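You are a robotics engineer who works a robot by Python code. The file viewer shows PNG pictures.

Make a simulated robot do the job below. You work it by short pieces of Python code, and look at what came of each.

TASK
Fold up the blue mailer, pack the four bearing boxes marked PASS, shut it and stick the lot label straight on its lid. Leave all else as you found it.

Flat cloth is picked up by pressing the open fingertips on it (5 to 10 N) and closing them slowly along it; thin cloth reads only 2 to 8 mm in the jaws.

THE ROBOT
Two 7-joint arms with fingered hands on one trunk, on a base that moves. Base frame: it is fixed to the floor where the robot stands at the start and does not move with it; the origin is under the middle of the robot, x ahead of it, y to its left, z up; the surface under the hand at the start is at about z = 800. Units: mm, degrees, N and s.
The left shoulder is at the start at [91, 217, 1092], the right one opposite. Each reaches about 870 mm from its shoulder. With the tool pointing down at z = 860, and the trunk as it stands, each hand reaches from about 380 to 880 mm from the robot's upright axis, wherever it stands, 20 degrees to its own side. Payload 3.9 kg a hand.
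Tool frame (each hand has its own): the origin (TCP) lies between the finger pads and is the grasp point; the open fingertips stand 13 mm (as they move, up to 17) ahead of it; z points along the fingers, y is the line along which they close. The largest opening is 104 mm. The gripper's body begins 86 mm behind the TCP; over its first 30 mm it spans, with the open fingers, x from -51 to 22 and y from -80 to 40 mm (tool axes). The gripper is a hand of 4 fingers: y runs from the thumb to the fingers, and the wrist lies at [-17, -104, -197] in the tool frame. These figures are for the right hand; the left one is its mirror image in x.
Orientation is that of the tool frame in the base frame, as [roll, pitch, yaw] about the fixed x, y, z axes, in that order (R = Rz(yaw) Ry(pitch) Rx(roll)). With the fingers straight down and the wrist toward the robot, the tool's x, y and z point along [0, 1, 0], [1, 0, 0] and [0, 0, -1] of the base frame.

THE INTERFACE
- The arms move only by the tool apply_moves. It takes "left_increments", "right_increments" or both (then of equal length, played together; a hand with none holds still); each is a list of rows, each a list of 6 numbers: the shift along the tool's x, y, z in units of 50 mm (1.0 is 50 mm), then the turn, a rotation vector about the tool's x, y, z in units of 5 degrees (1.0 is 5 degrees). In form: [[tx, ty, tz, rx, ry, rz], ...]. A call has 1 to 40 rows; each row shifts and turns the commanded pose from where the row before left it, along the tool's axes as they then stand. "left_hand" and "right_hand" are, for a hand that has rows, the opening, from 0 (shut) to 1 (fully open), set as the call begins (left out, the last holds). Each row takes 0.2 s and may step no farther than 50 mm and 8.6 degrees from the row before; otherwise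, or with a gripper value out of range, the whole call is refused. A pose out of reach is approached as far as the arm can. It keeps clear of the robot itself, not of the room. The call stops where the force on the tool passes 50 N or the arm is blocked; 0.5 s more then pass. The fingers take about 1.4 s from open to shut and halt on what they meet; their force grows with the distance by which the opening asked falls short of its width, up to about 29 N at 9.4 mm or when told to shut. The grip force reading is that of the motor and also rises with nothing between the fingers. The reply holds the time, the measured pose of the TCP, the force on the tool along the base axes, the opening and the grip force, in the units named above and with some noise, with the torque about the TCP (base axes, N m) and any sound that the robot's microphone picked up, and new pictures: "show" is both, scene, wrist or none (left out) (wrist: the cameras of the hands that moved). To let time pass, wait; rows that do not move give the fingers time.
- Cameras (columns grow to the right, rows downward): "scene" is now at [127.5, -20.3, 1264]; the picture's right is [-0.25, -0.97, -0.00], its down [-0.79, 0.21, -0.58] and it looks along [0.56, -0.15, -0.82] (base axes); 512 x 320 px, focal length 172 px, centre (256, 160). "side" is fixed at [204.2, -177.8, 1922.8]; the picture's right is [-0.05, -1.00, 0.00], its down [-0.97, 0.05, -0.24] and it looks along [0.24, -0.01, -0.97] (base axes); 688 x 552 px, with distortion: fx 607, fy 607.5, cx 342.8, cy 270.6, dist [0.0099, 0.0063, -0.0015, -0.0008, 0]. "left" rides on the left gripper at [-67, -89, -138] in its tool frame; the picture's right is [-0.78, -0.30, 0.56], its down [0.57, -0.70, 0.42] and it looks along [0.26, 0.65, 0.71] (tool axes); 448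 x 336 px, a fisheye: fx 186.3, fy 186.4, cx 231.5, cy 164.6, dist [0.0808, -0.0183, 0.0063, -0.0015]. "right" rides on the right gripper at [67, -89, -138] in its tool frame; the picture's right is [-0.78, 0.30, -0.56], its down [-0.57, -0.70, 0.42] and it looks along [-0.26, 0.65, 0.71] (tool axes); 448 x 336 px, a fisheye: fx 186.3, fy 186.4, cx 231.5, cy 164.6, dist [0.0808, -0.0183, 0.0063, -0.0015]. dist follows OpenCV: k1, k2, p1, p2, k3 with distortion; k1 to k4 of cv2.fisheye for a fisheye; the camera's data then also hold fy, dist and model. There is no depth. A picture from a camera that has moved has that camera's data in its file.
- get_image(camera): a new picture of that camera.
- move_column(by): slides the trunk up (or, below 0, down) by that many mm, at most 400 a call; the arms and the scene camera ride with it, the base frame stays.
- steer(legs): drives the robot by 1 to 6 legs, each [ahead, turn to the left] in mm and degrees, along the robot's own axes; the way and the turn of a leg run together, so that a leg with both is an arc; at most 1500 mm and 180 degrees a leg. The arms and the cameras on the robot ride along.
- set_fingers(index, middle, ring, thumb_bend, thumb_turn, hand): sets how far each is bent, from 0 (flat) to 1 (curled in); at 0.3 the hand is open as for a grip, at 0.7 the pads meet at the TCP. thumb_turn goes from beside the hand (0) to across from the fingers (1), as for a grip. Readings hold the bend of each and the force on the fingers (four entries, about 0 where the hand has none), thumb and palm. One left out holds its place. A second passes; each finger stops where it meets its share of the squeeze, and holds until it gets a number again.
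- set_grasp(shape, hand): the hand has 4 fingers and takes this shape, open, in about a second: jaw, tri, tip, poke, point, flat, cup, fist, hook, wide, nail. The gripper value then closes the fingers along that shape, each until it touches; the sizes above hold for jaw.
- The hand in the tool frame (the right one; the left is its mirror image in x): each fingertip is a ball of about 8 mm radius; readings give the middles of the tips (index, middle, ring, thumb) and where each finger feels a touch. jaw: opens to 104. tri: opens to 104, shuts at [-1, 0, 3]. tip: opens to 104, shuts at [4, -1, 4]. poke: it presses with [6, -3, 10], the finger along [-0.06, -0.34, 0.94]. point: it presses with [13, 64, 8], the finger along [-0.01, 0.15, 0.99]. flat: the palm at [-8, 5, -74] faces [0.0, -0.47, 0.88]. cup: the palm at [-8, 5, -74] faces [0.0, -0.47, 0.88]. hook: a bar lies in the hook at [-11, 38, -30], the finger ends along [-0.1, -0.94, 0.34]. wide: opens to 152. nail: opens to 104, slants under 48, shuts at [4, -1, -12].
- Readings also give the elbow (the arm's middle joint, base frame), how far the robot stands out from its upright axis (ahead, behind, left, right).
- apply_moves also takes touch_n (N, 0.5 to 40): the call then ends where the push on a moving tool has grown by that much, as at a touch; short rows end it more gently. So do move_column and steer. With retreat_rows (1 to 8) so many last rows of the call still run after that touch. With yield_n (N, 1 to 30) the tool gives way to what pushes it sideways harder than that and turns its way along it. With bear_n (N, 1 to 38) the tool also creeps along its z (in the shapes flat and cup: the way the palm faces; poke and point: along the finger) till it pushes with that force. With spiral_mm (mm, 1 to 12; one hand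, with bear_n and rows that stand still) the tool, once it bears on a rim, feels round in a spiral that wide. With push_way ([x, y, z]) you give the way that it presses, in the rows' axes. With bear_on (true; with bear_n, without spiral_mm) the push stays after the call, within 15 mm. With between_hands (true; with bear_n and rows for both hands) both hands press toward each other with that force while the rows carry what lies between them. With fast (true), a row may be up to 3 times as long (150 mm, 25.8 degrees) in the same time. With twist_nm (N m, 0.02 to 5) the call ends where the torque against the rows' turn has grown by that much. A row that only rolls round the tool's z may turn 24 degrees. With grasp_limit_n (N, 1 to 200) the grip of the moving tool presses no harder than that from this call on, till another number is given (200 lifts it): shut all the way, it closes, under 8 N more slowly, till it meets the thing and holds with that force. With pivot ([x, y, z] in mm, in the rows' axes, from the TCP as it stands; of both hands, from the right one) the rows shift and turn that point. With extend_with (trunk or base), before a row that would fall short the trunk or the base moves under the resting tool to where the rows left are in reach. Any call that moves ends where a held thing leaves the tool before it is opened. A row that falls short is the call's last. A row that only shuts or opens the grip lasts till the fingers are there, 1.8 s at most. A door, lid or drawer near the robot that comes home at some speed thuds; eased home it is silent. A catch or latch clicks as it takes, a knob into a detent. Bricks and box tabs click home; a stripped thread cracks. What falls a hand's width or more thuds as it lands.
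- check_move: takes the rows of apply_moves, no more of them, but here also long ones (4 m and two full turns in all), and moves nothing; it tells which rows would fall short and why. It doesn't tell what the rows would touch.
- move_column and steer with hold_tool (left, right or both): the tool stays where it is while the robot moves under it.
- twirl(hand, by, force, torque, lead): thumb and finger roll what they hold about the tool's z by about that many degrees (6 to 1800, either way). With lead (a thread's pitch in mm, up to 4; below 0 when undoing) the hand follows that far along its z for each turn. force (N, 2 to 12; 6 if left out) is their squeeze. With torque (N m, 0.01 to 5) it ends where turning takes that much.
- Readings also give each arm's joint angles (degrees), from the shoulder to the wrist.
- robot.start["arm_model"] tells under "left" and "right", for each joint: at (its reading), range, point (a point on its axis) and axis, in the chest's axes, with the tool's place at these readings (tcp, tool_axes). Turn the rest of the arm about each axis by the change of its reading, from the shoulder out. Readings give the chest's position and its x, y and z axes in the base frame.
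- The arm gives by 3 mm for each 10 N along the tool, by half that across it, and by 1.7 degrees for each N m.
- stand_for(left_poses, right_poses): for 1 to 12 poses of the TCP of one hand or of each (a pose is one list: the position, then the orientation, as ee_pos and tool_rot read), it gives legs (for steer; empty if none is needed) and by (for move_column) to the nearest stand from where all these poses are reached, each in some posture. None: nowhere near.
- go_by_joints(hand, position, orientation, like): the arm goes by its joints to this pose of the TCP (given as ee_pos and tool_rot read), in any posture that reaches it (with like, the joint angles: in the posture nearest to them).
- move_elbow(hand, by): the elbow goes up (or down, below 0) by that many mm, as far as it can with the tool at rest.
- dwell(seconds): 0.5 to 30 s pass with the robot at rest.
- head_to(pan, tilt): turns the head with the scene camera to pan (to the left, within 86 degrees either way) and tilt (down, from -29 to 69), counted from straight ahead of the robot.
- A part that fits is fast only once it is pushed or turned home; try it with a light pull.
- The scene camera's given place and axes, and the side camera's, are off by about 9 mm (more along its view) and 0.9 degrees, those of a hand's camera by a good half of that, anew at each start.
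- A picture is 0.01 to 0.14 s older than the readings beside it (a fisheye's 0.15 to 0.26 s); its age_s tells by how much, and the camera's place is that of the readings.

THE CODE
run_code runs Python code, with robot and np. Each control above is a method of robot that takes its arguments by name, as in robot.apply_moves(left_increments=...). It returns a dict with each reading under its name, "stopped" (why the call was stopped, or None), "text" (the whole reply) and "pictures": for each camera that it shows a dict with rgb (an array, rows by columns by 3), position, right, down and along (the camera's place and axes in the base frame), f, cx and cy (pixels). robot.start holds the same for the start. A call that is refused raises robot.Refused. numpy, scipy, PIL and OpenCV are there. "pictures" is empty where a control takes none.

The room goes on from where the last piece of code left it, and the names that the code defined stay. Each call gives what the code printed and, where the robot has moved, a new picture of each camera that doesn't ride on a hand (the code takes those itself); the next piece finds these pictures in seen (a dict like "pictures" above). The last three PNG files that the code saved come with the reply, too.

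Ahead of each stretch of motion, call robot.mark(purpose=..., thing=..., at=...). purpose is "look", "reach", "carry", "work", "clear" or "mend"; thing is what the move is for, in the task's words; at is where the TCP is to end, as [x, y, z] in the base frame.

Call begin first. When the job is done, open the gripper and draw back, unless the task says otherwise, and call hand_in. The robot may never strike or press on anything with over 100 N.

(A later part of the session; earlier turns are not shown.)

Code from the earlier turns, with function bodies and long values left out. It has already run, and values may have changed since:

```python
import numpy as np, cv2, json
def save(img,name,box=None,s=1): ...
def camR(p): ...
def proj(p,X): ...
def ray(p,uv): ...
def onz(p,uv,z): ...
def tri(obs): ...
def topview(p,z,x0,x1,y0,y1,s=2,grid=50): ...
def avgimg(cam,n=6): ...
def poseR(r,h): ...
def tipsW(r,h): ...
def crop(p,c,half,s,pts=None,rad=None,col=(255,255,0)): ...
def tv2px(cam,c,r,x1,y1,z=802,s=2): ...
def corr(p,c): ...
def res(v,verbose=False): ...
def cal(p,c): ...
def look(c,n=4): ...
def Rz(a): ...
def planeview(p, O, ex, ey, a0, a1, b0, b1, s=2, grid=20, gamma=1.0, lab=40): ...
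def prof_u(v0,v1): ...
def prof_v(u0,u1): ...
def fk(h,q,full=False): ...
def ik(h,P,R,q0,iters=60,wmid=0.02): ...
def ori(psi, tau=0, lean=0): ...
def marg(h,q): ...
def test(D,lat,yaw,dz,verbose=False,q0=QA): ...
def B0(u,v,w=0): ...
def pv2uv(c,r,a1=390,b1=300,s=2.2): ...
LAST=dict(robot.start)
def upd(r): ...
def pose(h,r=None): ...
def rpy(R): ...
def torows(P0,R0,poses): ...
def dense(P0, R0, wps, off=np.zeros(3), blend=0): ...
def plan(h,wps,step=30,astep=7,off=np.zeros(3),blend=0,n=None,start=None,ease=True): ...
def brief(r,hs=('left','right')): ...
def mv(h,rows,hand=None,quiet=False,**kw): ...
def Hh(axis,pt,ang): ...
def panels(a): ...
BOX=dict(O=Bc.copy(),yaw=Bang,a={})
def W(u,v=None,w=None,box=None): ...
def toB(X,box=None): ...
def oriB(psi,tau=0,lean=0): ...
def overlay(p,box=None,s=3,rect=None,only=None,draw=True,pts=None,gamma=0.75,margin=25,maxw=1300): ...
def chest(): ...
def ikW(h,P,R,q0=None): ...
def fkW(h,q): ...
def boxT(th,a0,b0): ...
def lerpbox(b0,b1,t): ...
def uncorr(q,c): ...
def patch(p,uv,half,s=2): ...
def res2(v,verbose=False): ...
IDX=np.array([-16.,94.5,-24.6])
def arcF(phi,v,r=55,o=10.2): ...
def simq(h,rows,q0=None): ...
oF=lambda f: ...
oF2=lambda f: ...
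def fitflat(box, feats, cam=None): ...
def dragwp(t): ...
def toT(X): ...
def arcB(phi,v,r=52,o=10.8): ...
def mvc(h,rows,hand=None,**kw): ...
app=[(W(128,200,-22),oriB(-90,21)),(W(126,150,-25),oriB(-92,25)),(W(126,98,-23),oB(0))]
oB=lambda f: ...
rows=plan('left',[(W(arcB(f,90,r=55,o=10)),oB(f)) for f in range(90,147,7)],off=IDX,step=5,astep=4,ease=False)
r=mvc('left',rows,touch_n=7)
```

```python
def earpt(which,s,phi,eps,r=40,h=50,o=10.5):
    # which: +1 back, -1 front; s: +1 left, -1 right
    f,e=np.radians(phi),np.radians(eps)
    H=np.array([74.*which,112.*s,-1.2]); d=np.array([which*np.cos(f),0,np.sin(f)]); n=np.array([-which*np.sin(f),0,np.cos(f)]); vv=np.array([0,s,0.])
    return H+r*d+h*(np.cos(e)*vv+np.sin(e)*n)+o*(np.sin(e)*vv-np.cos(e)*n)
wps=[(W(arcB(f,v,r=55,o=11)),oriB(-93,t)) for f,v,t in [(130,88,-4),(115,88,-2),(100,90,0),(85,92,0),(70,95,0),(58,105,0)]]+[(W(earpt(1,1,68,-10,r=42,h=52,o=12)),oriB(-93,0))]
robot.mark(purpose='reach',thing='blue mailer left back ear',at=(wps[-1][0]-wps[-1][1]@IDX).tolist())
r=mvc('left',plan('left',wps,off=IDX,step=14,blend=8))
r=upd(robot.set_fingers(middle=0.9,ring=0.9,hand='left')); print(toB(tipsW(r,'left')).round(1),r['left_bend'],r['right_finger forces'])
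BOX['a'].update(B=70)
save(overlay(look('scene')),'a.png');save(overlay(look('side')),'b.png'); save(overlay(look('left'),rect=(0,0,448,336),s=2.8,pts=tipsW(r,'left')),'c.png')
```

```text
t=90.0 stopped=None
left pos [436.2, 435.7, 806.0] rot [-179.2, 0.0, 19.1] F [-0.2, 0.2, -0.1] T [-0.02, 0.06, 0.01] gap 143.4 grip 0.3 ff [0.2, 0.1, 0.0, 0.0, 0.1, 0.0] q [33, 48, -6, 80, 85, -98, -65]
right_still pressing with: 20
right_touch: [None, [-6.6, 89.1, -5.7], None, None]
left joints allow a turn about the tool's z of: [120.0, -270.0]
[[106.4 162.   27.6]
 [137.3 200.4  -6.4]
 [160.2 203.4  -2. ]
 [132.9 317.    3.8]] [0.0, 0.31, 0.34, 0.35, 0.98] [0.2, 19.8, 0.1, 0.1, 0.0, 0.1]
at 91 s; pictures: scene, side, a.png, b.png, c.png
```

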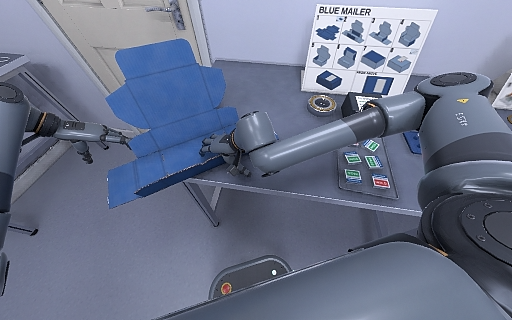

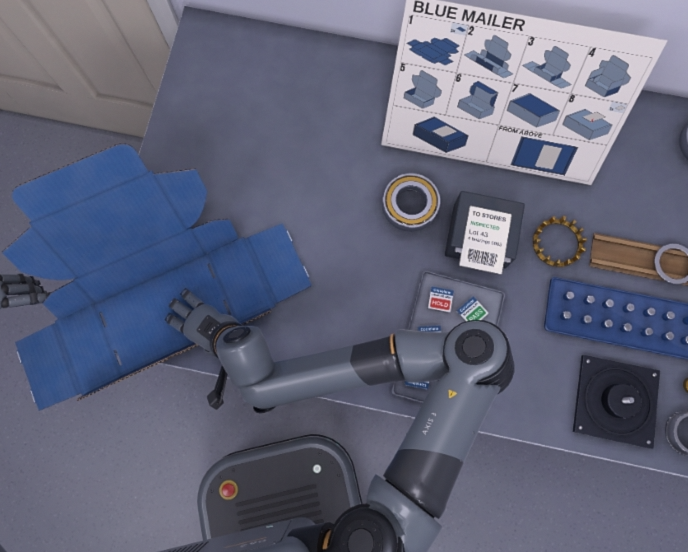

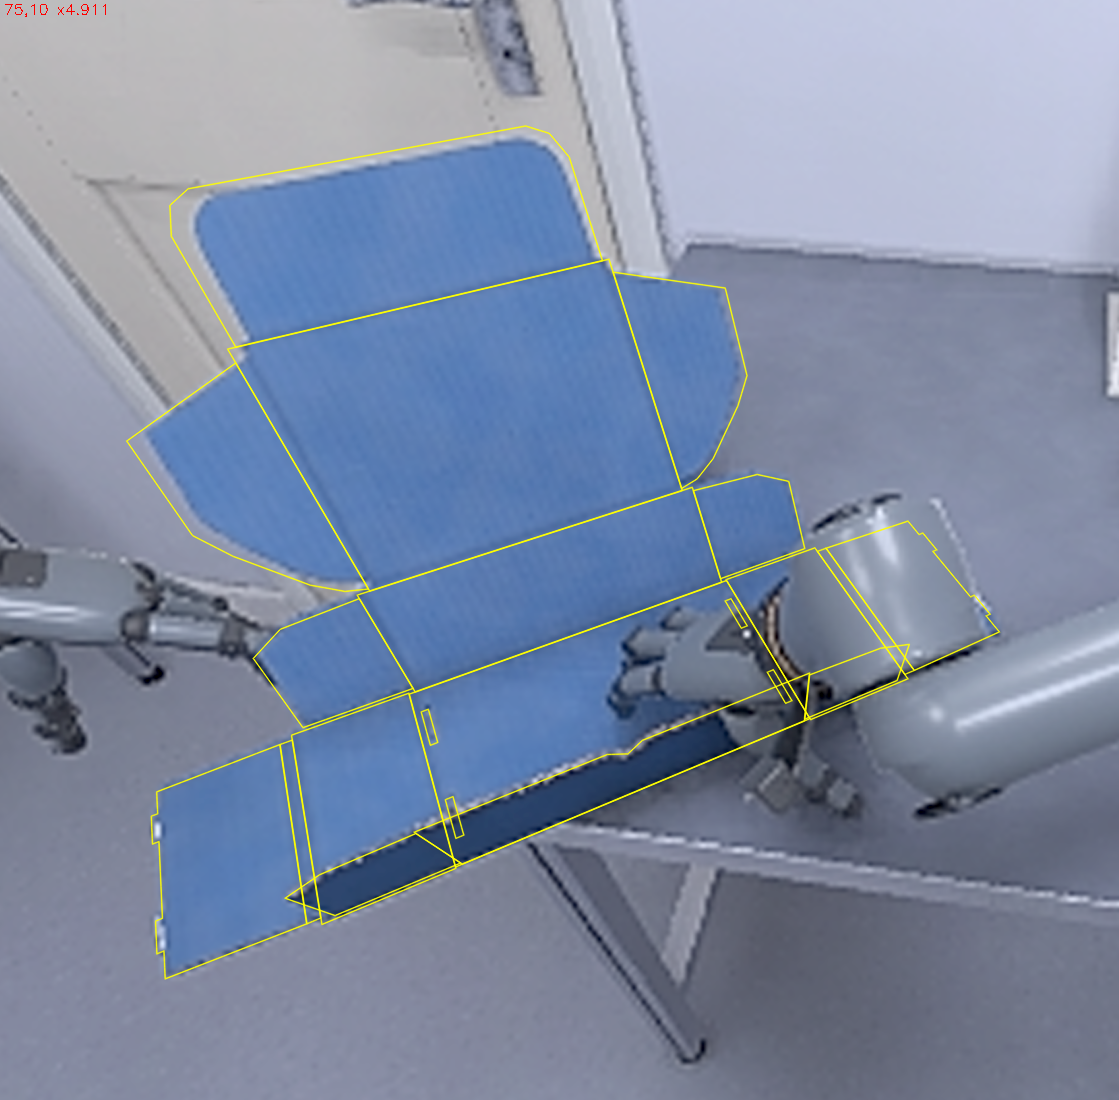

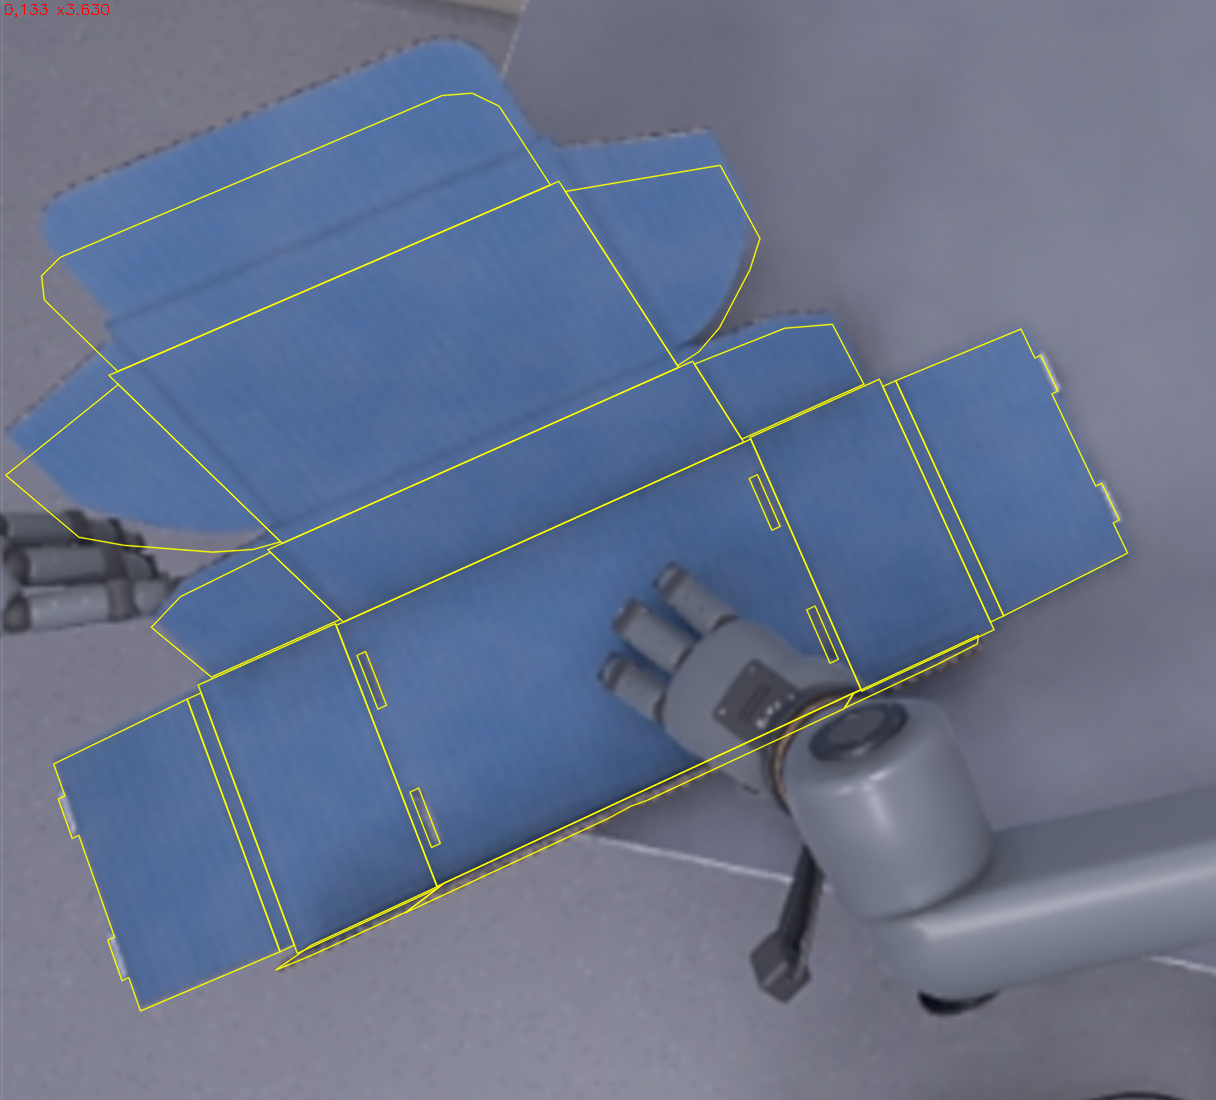

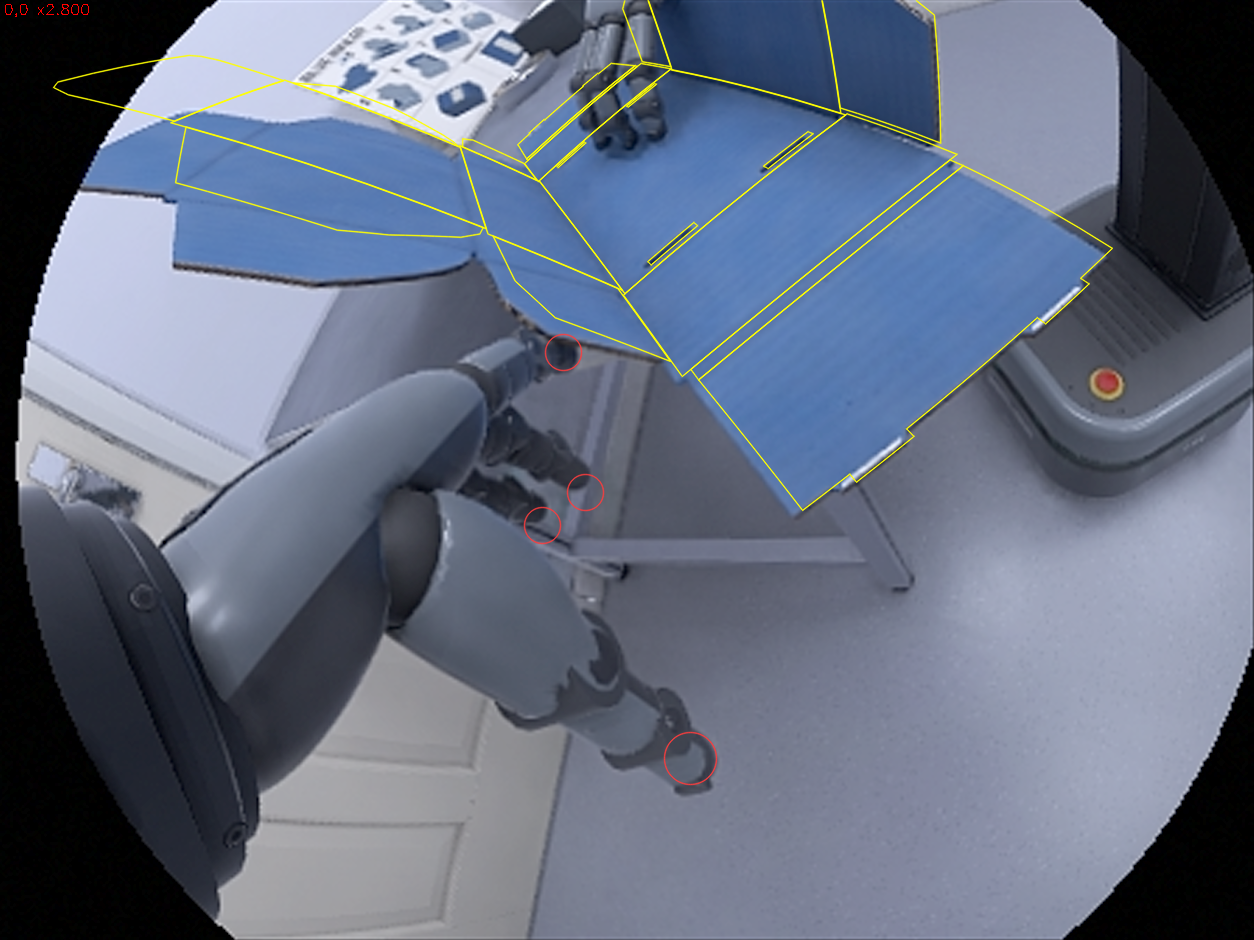

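```python
BOX['a'].update(B=64,lid=-4)
eps=[0,15,30,45,60,75,90,105,120,135,148]
wps=[(W(earpt(1,1,np.interp(e,[0,30,60,90,120,150],[66,74,72,64,59,57]),e,r=43,h=50)),oriB(np.interp(e,[0,50,148],[-93,-90,-60]),0)) for e in eps]
robot.mark(purpose='work',thing='blue mailer left back ear',at=(wps[-1][0]-wps[-1][1]@IDX).tolist())
rows=plan('left',wps[:4],off=IDX,step=7,ease=False)
rows+=plan('left',wps[4:],off=IDX,step=11,astep=5,ease=False,start=(wps[3][0]-wps[3][1]@IDX,wps[3][1]))
r=mvc('left',rows); print(toB(tipsW(r,'left')).round(1),r['left_bend'],r['right_finger forces'])
BOX['a'].update(B=58,eBL=135)
save(overlay(look('side')),'b.png'); save(overlay(look('left'),rect=(0,0,448,336),s=2.8,pts=tipsW(r,'left')),'c.png'); save(overlay(look('right'),rect=(0,0,448,336),s=2.8),'a.png')
```

```text
t=95.5 stopped=None
left pos [385.3, 312.3, 830.9] rot [179.8, -0.3, 52.3] F [-0.7, -0.2, 0.3] T [-0.05, -0.07, -0.02] gap 136.6 grip 0.5 ff [0.7, 0.1, 0.1, 0.0, 0.1, 0.1] q [11, 46, -4, 124, 64, -83, -12]
left_touch: [[-12.1, 98.7, -14.4], None, None, None]
right_still pressing with: 20
right_touch: [None, [-6.9, 88.4, -5.9], None, None]
left joints allow a turn about the tool's z of: [180.0, -90.0]
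[[ 65.9  77.4  46.9]
 [ 38.3 178.8  66.8]
 [ 52.9 190.3  71.5]
 [  5.  214.5  27.7]] [0.07, 0.9, 0.9, 0.35, 0.98] [0.2, 19.7, 0.1, 0.0, 0.1, 0.0]
at 96 s; pictures: scene, side, b.png, c.png, a.png
```

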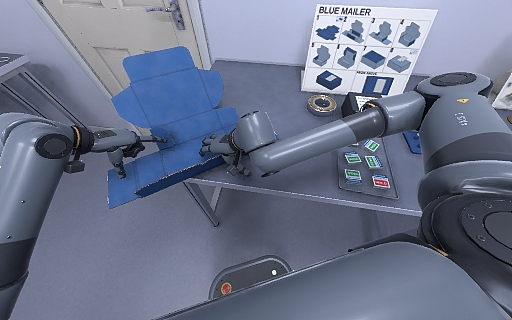

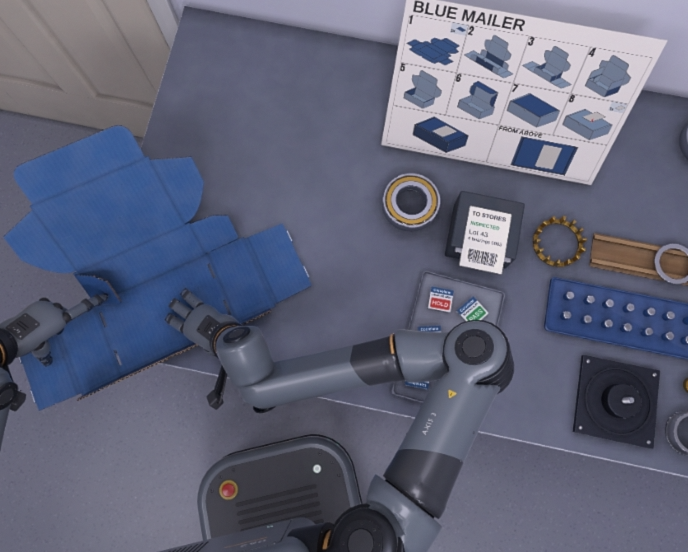

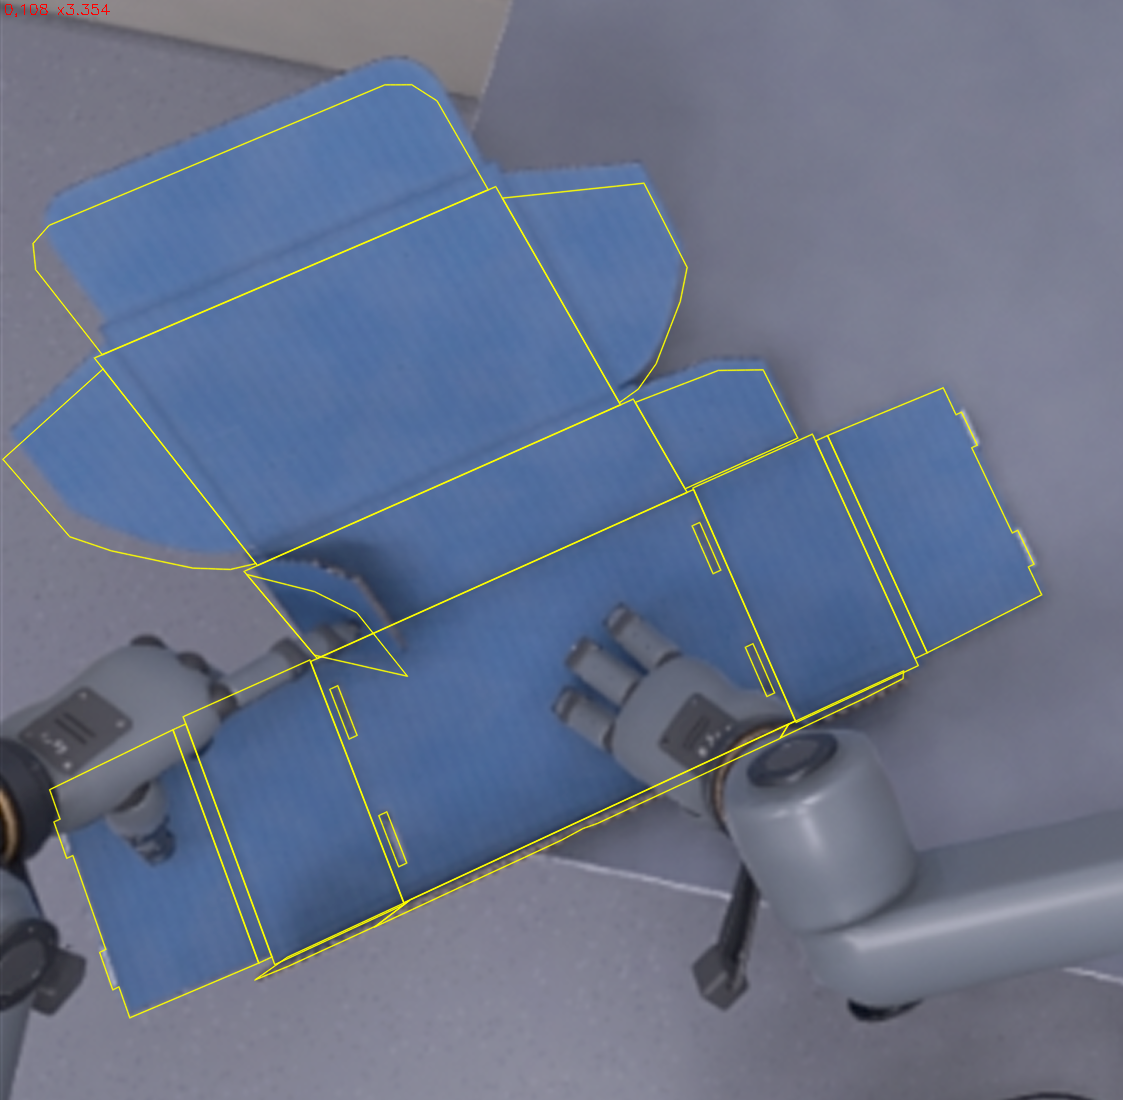

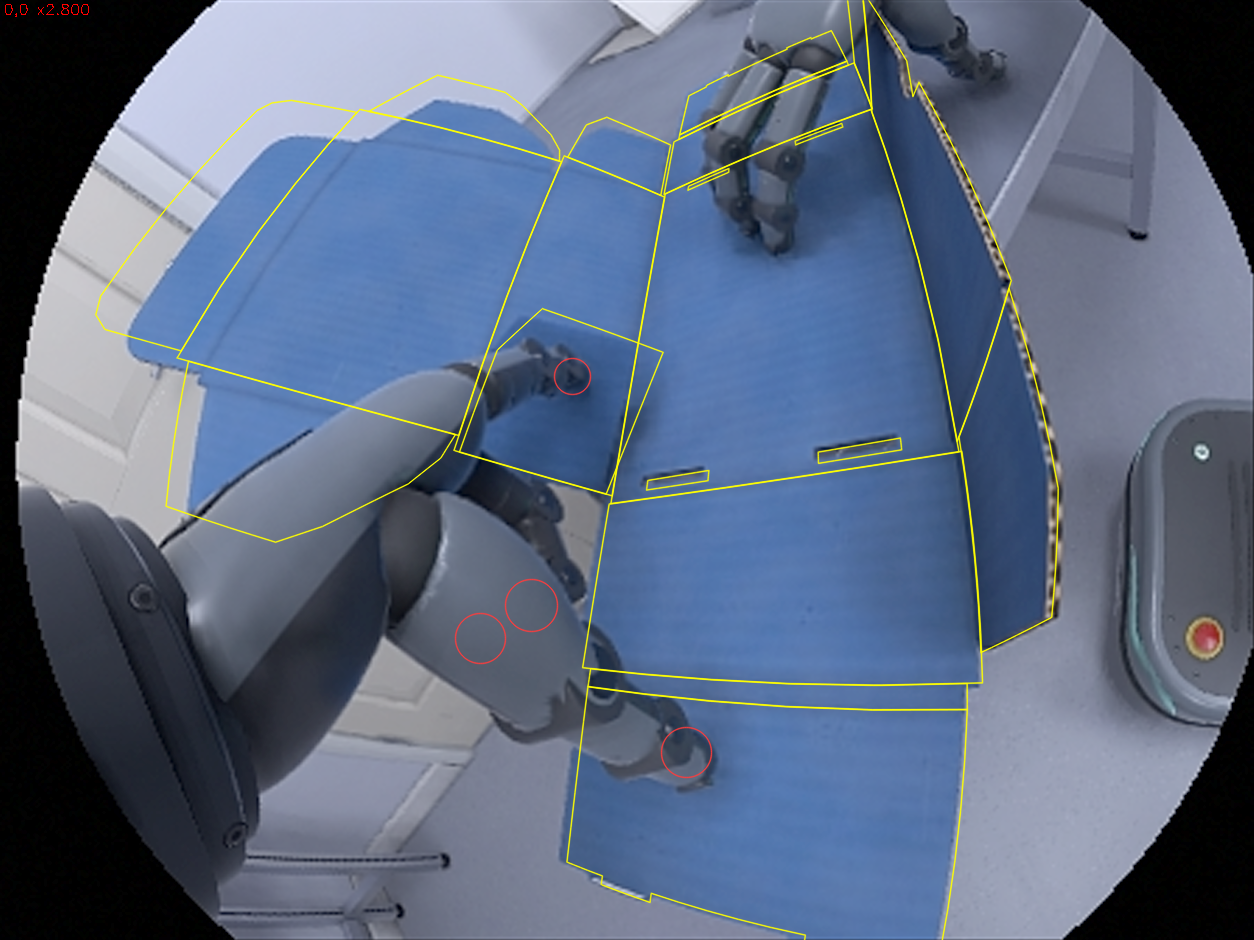

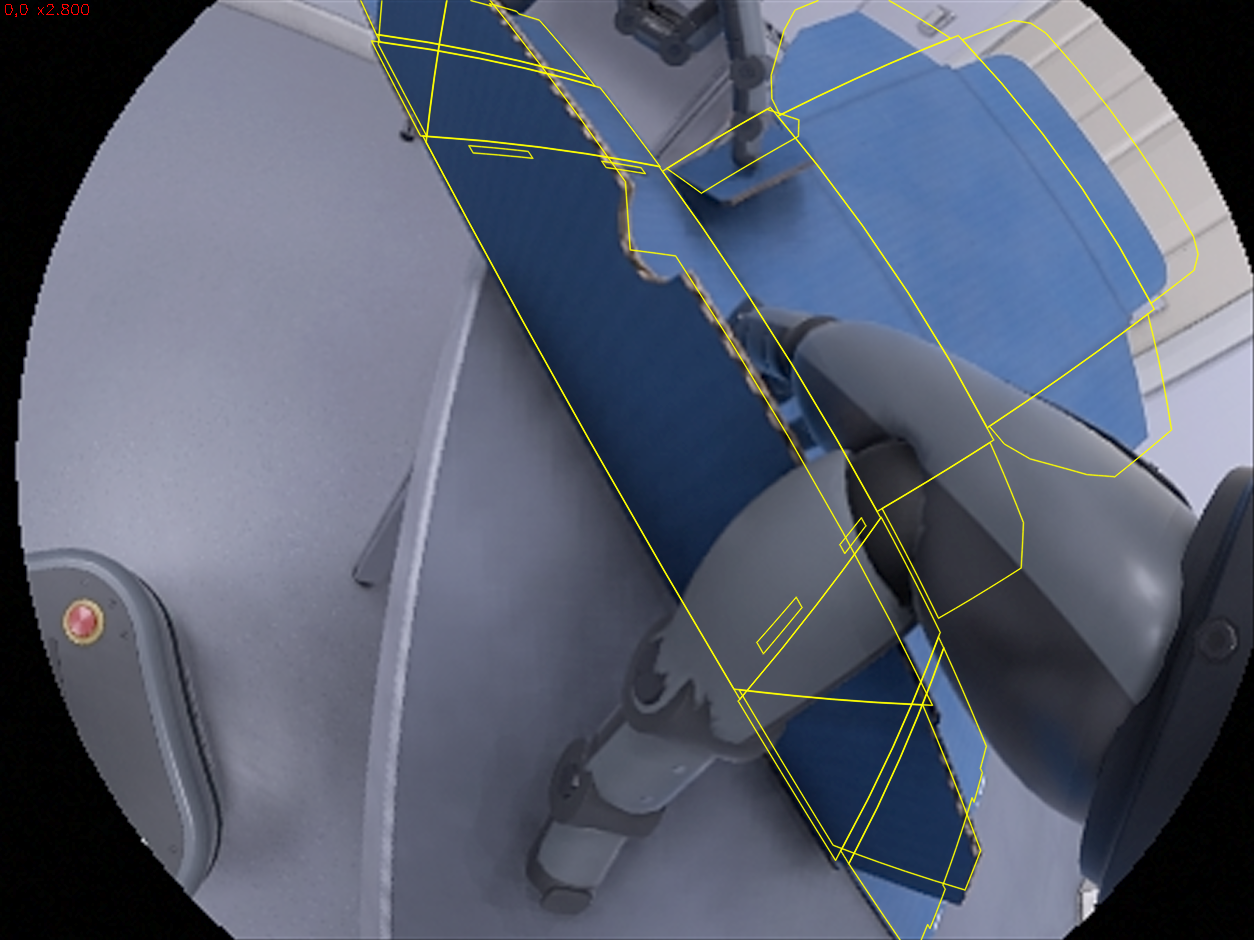

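```python
wps=[(W(earpt(1,1,p,e,r=43,h=50)),oriB(ps_,0)) for p,e,ps_ in [(58,130,-66),(62,105,-72),(65,80,-80)]]
wps+=[(W(20,185,50),oriB(-85,0)),(W(-60,207,46),oriB(-88,0)),(W(-112,203,40),oriB(-88,0)),(W(earpt(-1,1,74,-8,r=45,h=52,o=12)),oriB(-88,0))]
robot.mark(purpose='reach',thing='blue mailer left front ear',at=(wps[-1][0]-wps[-1][1]@IDX).tolist())
rows=plan('left',wps,off=IDX,step=18,blend=12); print(simq('left',rows))
r=mvc('left',rows); print(toB(tipsW(r,'left')).round(1),r['left_bend'],r['right_finger forces'])
BOX['a'].update(B=64,eBL=85)
save(overlay(look('side')),'b.png'); save(overlay(look('left'),rect=(0,0,448,336),s=2.8,pts=tipsW(r,'left')),'c.png'); save(overlay(look('right'),rect=(0,0,448,336),s=2.8),'a.png')
```

```text
([(20, 0), (21, 0), (24, 0), (28, 0), (32, 0), (33, 0), (33, 0), (34, 0), (32, 0), (29, 0), (27, 0), (24, 0), (21, 0), (18, 0), (15, 0), (12, 0), (10, 0), (10, 0), (10, 0)], array([-24.,  71.,  20., 134., 103., -73., -48.]))
t=99.9 stopped=None
left pos [228.9, 351.3, 815.2] rot [-179.8, 0.2, 24.7] F [0.7, 1.5, 0.0] T [0.01, -0.02, 0.0] gap 143.4 grip 0.0 ff [0.1, 0.0, 0.1, 0.1, 0.0, 0.0] q [-15, 48, 20, 136, 90, -94, -46]
right_still pressing with: 20
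right_touch: [None, [-6.9, 89.7, -5.9], None, None]
left joints allow a turn about the tool's z of: [170.0, -20.0]
[[-107.5  163.    37.5]
 [ -83.4  271.4   51.1]
 [ -65.1  274.8   55.7]
 [ -96.7  318.7   12.4]] [0.0, 0.9, 0.9, 0.35, 0.98] [0.2, 19.8, 0.0, 0.1, 0.0, 0.0]
at 100 s; pictures: scene, side, b.png, c.png, a.png
```

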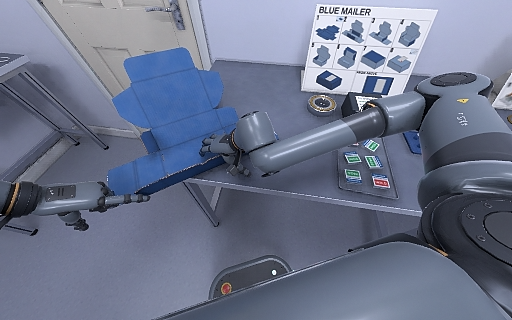

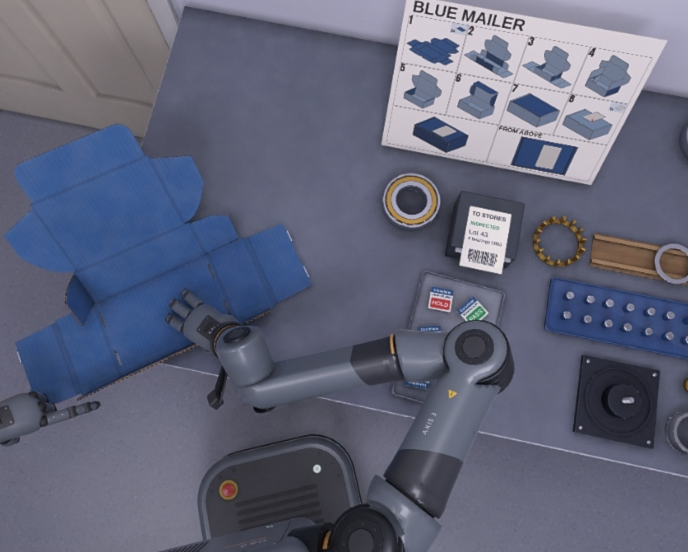

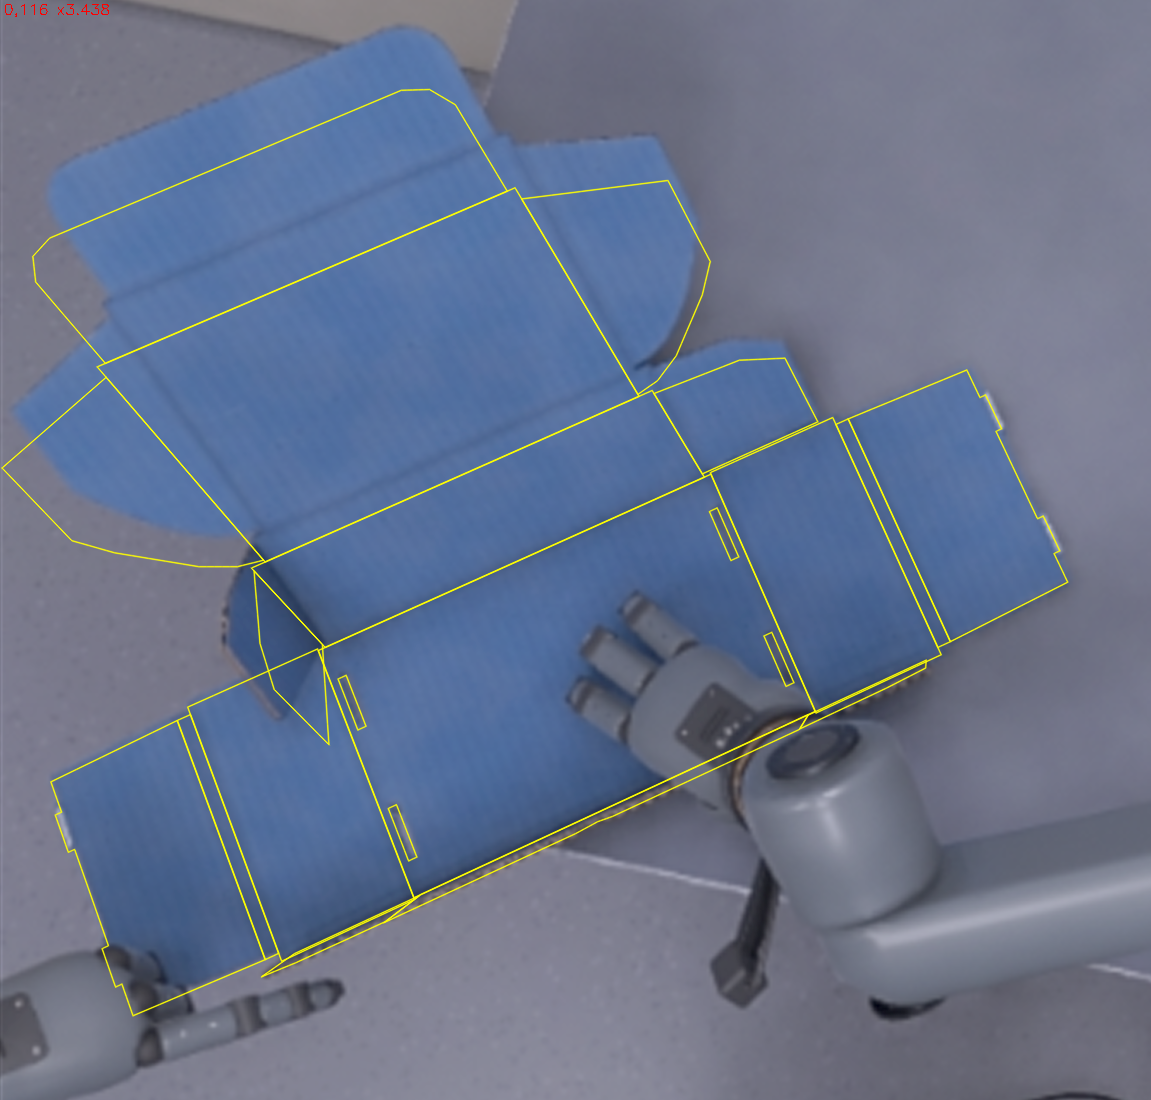

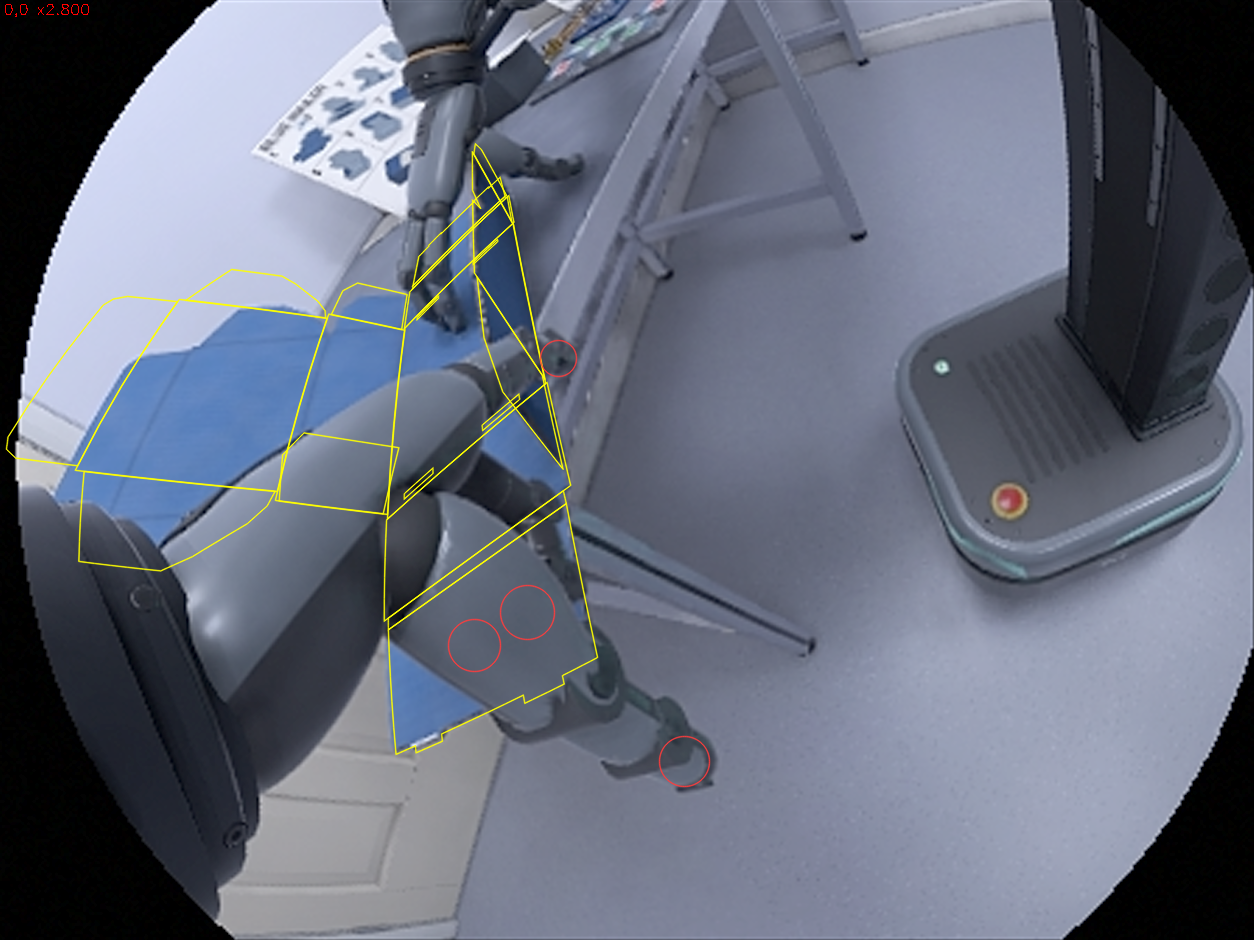

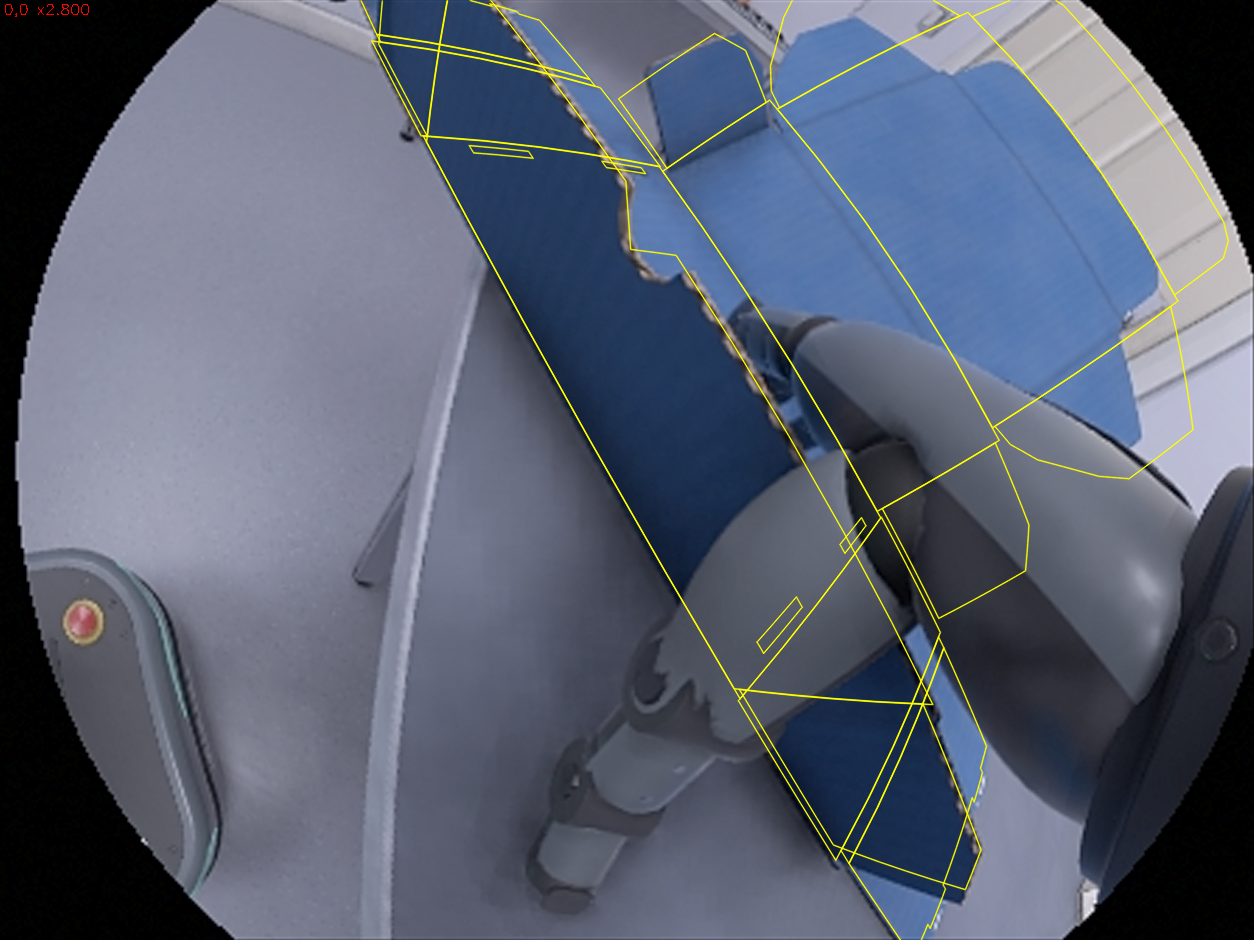

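```python
BOX['a'].update(B=53,eBL=66,lid=-3)
eps=[0,15,30,45,60,75,90,105,120,135,150,166]
phF=lambda e: np.interp(e,[0,30,60,90,120,166],[76,83,80,72,64,58])
wps=[(W(earpt(-1,1,phF(e),e,r=45,h=50)),oriB(np.interp(e,[0,90,166],[-88,-90,-101]),0)) for e in eps]
robot.mark(purpose='work',thing='blue mailer left front ear',at=(wps[-1][0]-wps[-1][1]@IDX).tolist())
rows=plan('left',wps,off=IDX,step=11,astep=5,ease=False); print(simq('left',rows))
r=mvc('left',rows); print(toB(tipsW(r,'left')).round(1),r['left_bend'],r['right_finger forces'])
BOX['a'].update(F=60,eFL=160)
save(overlay(look('side')),'b.png'); save(overlay(look('left'),rect=(0,0,448,336),s=2.8,pts=tipsW(r,'left')),'c.png'); save(overlay(look('right'),rect=(0,0,448,336),s=2.8),'a.png')
```

```text
([(11, 0), (13, 0), (15, 0), (17, 0), (19, 0), (20, 0), (21, 0), (21, 0), (20, 0), (20, 0), (20, 0), (20, 0), (19, 0), (19, 0), (18, 0), (18, 0)], array([ 17.,  75., -17., 126., 105., -71., -46.]))
t=103.6 stopped=None
left pos [314.7, 277.8, 827.8] rot [179.7, 0.0, 12.6] F [6.6, 7.2, 1.3] T [-0.11, 0.11, 0.55] gap 137.3 grip 4.8 ff [7.4, 0.0, 0.0, 0.0, 0.1, 0.0] q [10, 50, -2, 126, 89, -94, -43]
left_touch: [[-20.6, 98.2, -18.1], None, None, None]
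right_still pressing with: 20
right_touch: [None, [-7.2, 88.9, -6.5], None, [6.2, -21.8, -76.3]]
left joints allow a turn about the tool's z of: [160.0, -140.0]
[[-73.9  71.   44.2]
 [-30.  168.4  63.6]
 [-11.4 167.9  68.2]
 [-33.  217.1  24.5]] [0.04, 0.9, 0.9, 0.35, 0.98] [0.3, 18.6, 0.1, 0.0, 4.6, 0.0]
at 104 s; pictures: scene, side, b.png, c.png, a.png
```

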